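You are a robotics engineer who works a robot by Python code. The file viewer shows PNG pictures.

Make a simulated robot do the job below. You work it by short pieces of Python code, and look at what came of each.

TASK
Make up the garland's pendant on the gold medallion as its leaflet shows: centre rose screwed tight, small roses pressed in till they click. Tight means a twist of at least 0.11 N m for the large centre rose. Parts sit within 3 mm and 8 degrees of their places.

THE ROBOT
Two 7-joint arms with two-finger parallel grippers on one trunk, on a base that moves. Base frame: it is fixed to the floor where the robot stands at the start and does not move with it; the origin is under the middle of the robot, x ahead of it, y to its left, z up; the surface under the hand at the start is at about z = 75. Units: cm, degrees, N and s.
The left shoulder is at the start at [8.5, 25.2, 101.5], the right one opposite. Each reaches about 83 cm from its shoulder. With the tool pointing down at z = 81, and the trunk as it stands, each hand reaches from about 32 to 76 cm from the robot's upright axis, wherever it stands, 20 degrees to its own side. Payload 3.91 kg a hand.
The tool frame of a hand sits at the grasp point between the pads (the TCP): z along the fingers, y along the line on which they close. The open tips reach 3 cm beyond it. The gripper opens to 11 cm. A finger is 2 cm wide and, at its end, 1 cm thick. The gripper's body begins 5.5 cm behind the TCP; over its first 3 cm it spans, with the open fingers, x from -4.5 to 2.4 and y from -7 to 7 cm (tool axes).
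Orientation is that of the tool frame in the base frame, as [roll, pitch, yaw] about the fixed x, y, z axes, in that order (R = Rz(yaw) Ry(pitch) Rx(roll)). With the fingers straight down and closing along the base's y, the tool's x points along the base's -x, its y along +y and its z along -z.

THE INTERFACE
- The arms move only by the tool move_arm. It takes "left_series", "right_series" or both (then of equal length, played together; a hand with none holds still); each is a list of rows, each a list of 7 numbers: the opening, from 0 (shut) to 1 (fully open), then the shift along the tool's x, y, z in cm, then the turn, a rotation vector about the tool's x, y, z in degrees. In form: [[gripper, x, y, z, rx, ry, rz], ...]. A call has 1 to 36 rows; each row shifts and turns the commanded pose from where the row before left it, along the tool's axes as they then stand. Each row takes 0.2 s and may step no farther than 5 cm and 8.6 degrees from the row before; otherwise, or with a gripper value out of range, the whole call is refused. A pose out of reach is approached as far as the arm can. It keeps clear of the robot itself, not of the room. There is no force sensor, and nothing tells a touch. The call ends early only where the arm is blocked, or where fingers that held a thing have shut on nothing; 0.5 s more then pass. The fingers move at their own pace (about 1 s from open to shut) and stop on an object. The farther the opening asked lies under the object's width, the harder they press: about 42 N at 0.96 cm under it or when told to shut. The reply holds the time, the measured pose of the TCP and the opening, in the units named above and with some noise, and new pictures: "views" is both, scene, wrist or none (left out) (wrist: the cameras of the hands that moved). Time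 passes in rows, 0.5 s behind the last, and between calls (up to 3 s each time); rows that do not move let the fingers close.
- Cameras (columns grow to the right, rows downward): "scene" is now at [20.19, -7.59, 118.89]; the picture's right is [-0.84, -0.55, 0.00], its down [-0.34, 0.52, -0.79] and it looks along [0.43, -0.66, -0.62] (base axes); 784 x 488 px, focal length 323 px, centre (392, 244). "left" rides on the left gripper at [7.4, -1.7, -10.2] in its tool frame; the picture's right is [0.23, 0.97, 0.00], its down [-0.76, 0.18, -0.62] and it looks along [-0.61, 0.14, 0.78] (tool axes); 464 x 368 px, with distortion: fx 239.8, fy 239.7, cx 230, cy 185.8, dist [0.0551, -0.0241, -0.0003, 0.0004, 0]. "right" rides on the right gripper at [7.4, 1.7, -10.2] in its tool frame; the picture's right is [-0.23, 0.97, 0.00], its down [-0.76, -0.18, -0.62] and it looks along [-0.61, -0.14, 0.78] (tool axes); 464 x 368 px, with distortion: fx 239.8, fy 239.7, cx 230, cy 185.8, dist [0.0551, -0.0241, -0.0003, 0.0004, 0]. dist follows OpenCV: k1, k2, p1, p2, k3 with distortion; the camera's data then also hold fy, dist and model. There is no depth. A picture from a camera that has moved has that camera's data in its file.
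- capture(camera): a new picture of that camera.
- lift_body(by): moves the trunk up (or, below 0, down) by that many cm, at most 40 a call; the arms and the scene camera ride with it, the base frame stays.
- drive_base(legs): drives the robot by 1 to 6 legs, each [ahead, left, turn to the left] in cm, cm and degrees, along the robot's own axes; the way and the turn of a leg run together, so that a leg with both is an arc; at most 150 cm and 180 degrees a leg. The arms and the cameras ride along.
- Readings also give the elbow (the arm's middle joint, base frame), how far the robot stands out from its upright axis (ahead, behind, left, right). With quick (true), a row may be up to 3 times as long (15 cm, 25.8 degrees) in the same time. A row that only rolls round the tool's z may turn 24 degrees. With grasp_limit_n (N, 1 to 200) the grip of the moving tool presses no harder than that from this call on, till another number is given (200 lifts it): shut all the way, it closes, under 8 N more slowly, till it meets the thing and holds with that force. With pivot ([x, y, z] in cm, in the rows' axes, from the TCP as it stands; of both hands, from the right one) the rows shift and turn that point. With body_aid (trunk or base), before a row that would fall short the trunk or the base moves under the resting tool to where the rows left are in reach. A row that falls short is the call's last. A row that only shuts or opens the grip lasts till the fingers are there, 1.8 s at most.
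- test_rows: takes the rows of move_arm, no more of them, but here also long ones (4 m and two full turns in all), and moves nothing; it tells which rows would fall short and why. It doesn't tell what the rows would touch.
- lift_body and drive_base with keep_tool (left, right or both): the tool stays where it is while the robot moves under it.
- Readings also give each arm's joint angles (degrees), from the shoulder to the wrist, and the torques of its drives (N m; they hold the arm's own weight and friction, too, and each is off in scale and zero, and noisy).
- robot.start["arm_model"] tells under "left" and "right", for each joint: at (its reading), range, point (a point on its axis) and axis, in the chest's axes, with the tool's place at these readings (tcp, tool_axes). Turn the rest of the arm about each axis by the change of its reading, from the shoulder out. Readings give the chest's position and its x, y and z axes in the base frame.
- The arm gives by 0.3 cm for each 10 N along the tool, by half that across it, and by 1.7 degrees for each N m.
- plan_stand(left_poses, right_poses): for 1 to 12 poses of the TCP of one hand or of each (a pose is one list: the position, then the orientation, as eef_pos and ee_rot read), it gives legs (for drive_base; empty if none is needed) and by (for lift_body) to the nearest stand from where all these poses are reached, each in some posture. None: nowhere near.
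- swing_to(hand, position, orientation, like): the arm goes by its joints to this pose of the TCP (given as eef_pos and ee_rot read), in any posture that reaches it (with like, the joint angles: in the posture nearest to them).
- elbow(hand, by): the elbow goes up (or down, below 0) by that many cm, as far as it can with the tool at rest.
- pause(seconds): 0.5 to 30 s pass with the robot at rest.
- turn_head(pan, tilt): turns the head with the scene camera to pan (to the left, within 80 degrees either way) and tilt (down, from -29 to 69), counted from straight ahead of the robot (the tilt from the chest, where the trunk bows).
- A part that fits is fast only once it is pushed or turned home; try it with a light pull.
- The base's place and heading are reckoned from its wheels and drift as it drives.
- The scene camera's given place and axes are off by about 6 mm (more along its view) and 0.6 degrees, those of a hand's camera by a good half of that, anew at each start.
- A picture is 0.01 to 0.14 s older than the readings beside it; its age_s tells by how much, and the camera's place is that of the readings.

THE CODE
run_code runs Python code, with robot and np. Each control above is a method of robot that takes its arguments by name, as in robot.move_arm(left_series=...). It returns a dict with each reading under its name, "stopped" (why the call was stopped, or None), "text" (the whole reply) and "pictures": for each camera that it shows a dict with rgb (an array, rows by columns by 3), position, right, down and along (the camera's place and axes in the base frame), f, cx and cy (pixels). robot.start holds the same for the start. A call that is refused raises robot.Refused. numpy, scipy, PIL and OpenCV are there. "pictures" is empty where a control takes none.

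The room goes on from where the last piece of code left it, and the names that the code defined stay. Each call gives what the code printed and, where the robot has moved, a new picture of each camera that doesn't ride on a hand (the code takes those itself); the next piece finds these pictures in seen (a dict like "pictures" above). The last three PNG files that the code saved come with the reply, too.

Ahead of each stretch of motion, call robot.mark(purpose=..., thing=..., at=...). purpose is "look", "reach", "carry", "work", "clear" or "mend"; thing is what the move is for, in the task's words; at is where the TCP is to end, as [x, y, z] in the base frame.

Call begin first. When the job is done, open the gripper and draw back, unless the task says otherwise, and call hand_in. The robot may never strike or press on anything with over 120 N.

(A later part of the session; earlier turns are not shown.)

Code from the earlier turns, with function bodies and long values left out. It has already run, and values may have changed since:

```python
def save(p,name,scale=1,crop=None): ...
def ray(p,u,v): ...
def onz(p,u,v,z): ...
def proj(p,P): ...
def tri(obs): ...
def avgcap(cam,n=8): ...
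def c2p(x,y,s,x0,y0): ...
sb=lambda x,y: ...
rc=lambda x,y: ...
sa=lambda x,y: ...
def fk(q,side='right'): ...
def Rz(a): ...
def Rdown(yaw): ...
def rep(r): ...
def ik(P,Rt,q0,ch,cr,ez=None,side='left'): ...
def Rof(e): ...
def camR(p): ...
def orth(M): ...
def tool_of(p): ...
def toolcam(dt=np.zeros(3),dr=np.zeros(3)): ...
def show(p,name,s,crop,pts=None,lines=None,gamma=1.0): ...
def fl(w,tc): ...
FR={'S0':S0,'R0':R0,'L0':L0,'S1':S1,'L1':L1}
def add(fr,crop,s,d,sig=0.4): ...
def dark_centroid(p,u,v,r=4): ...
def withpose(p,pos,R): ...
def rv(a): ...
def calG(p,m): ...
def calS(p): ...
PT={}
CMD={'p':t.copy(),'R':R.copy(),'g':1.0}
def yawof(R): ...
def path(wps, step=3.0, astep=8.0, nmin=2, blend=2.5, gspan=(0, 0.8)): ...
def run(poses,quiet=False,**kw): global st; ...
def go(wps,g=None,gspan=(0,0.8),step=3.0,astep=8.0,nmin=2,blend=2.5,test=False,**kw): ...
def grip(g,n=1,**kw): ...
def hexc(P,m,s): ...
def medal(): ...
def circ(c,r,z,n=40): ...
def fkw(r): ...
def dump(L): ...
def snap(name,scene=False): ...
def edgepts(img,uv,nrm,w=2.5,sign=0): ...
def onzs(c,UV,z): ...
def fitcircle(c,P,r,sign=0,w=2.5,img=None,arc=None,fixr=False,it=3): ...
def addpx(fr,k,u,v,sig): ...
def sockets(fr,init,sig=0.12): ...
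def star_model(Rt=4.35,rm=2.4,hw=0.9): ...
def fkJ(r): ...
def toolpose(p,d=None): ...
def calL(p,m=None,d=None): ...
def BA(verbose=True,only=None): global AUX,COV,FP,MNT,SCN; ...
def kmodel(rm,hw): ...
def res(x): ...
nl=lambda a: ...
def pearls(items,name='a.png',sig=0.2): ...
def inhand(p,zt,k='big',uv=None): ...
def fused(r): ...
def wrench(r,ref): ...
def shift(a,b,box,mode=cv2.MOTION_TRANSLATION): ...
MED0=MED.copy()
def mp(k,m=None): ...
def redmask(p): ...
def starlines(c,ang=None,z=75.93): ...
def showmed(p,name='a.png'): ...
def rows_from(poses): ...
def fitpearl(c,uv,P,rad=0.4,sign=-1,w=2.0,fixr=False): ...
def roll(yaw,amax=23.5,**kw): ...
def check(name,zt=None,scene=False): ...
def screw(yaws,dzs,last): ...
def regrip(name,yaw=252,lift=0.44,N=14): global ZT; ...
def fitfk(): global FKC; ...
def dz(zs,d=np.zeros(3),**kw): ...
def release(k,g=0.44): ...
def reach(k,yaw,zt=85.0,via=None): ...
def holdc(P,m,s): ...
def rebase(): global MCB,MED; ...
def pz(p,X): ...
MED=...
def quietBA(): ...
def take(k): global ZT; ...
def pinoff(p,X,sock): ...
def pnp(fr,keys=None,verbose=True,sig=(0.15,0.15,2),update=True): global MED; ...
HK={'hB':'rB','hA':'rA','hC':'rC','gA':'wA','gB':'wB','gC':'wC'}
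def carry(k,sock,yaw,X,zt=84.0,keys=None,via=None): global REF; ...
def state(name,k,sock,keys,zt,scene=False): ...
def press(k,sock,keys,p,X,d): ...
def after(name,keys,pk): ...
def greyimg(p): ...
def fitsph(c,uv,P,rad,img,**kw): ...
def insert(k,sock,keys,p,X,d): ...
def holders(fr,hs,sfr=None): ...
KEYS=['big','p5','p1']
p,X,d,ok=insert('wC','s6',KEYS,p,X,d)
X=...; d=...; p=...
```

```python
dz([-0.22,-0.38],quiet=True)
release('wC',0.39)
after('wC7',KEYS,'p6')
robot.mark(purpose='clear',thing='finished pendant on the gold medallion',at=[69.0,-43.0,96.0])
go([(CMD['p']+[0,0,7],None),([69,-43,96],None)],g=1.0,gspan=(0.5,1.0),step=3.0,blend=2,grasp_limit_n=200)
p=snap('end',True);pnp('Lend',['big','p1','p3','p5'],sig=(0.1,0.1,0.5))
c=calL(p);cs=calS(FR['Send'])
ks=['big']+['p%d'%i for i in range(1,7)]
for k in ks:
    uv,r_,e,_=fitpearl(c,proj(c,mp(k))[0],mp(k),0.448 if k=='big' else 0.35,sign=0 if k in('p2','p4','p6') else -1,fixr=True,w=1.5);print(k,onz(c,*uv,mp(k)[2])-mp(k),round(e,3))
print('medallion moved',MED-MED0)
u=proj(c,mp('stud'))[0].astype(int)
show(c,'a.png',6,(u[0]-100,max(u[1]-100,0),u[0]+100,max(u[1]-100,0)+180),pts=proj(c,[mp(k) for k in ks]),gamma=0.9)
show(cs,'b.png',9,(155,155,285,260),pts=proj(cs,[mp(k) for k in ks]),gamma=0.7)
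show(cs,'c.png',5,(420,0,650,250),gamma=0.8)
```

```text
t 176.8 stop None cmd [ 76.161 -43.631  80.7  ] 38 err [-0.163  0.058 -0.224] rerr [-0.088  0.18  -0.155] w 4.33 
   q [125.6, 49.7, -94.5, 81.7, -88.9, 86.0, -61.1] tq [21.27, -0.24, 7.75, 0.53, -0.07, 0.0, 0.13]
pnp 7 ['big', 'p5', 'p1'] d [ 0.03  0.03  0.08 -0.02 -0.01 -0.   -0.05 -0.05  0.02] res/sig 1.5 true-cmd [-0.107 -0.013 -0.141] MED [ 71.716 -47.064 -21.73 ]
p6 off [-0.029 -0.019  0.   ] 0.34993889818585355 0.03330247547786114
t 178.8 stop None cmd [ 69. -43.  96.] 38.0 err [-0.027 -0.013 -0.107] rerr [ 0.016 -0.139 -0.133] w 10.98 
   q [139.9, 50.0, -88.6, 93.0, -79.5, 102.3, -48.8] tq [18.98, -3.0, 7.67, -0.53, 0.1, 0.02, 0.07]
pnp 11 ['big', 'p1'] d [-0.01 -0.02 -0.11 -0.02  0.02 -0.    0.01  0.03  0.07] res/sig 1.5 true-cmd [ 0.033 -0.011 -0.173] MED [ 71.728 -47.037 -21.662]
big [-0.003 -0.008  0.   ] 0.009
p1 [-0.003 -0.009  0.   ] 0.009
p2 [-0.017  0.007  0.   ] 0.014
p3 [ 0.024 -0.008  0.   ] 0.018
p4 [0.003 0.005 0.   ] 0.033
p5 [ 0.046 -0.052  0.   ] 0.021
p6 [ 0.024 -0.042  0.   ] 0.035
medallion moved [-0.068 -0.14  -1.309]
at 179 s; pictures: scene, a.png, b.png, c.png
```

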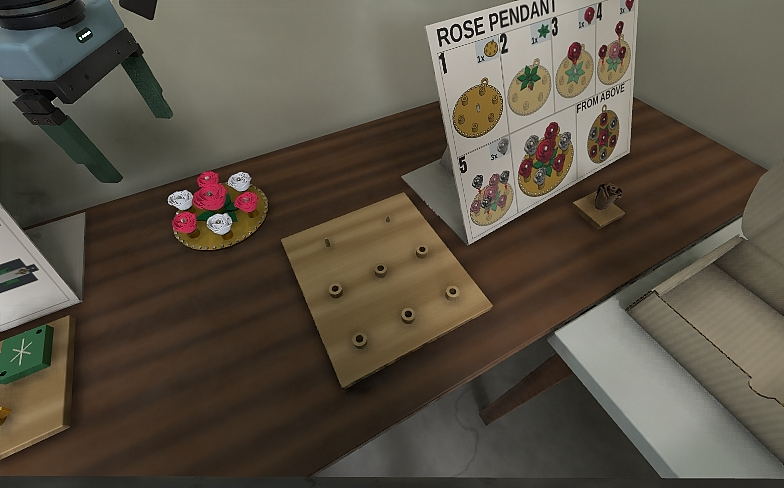

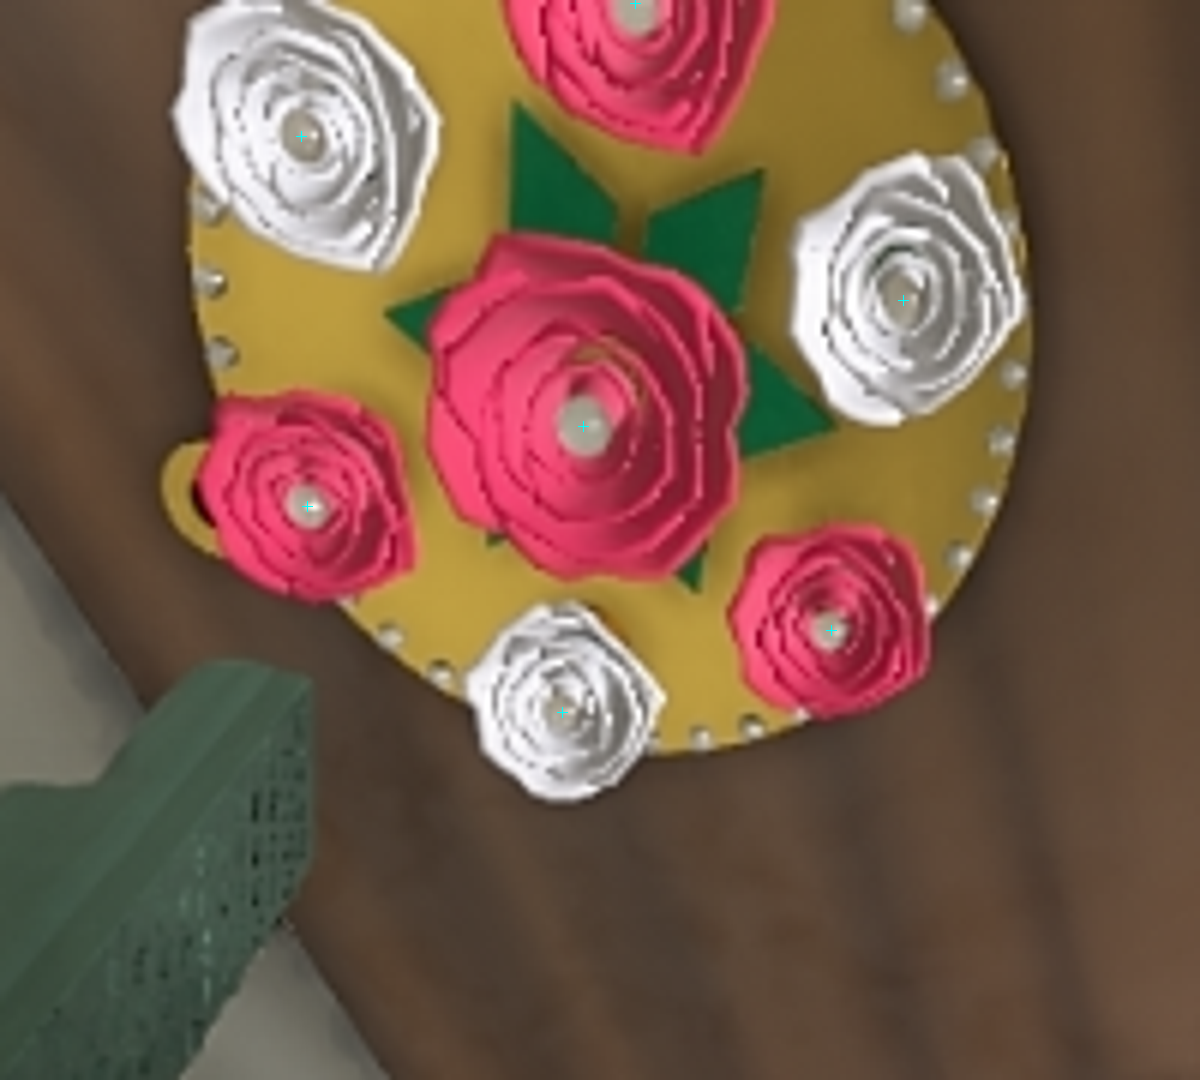

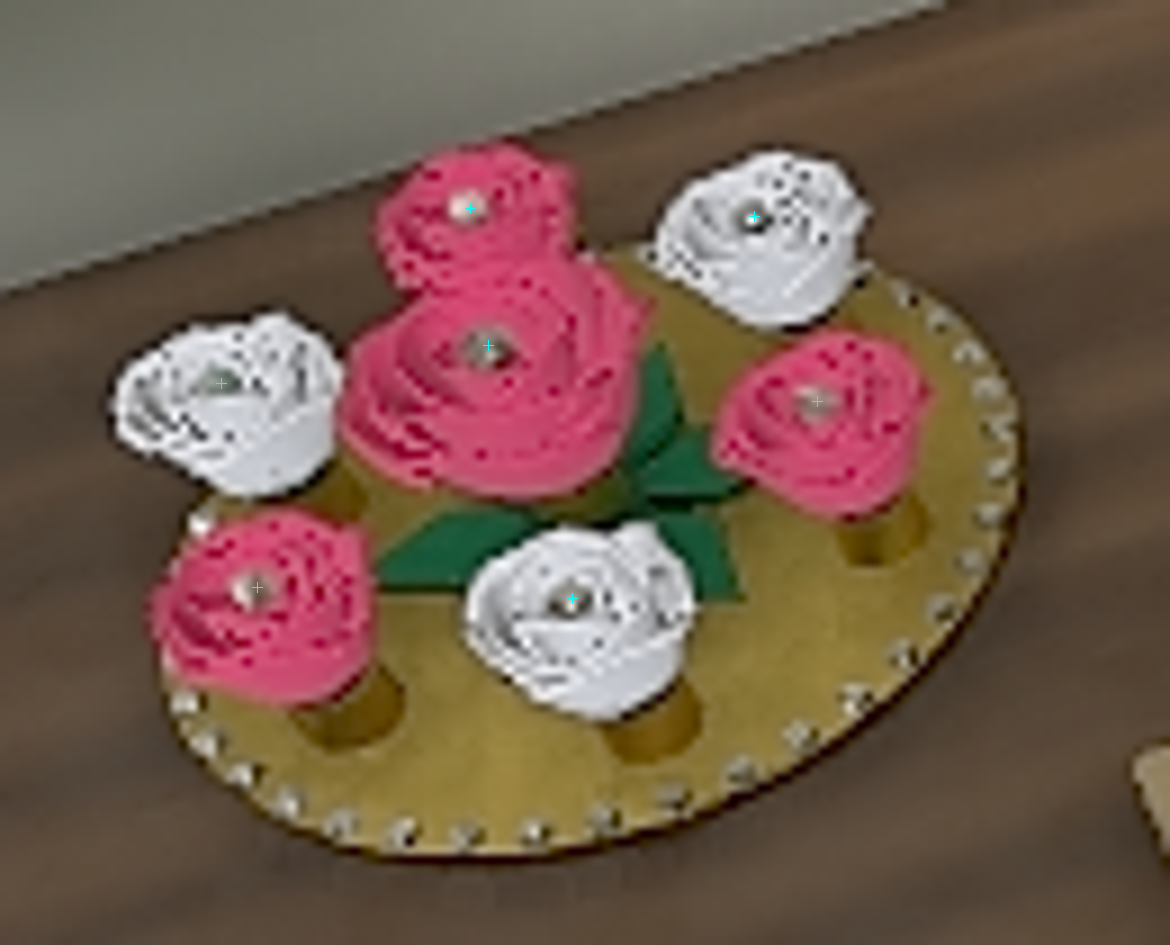

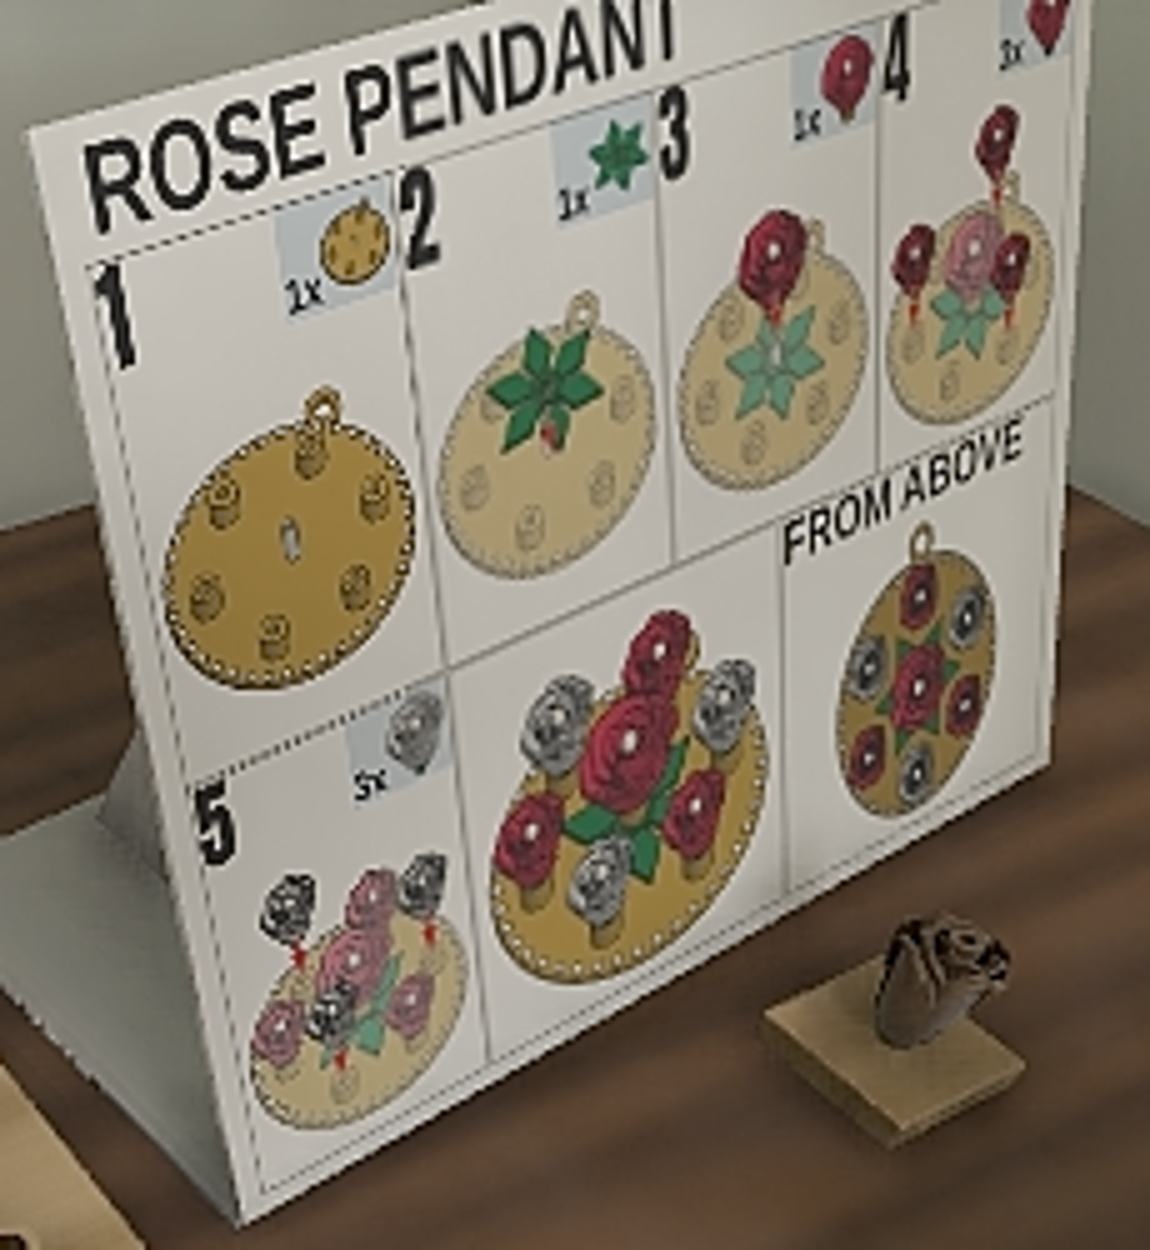

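Request:
hand_in()

```text
Handed in.
```

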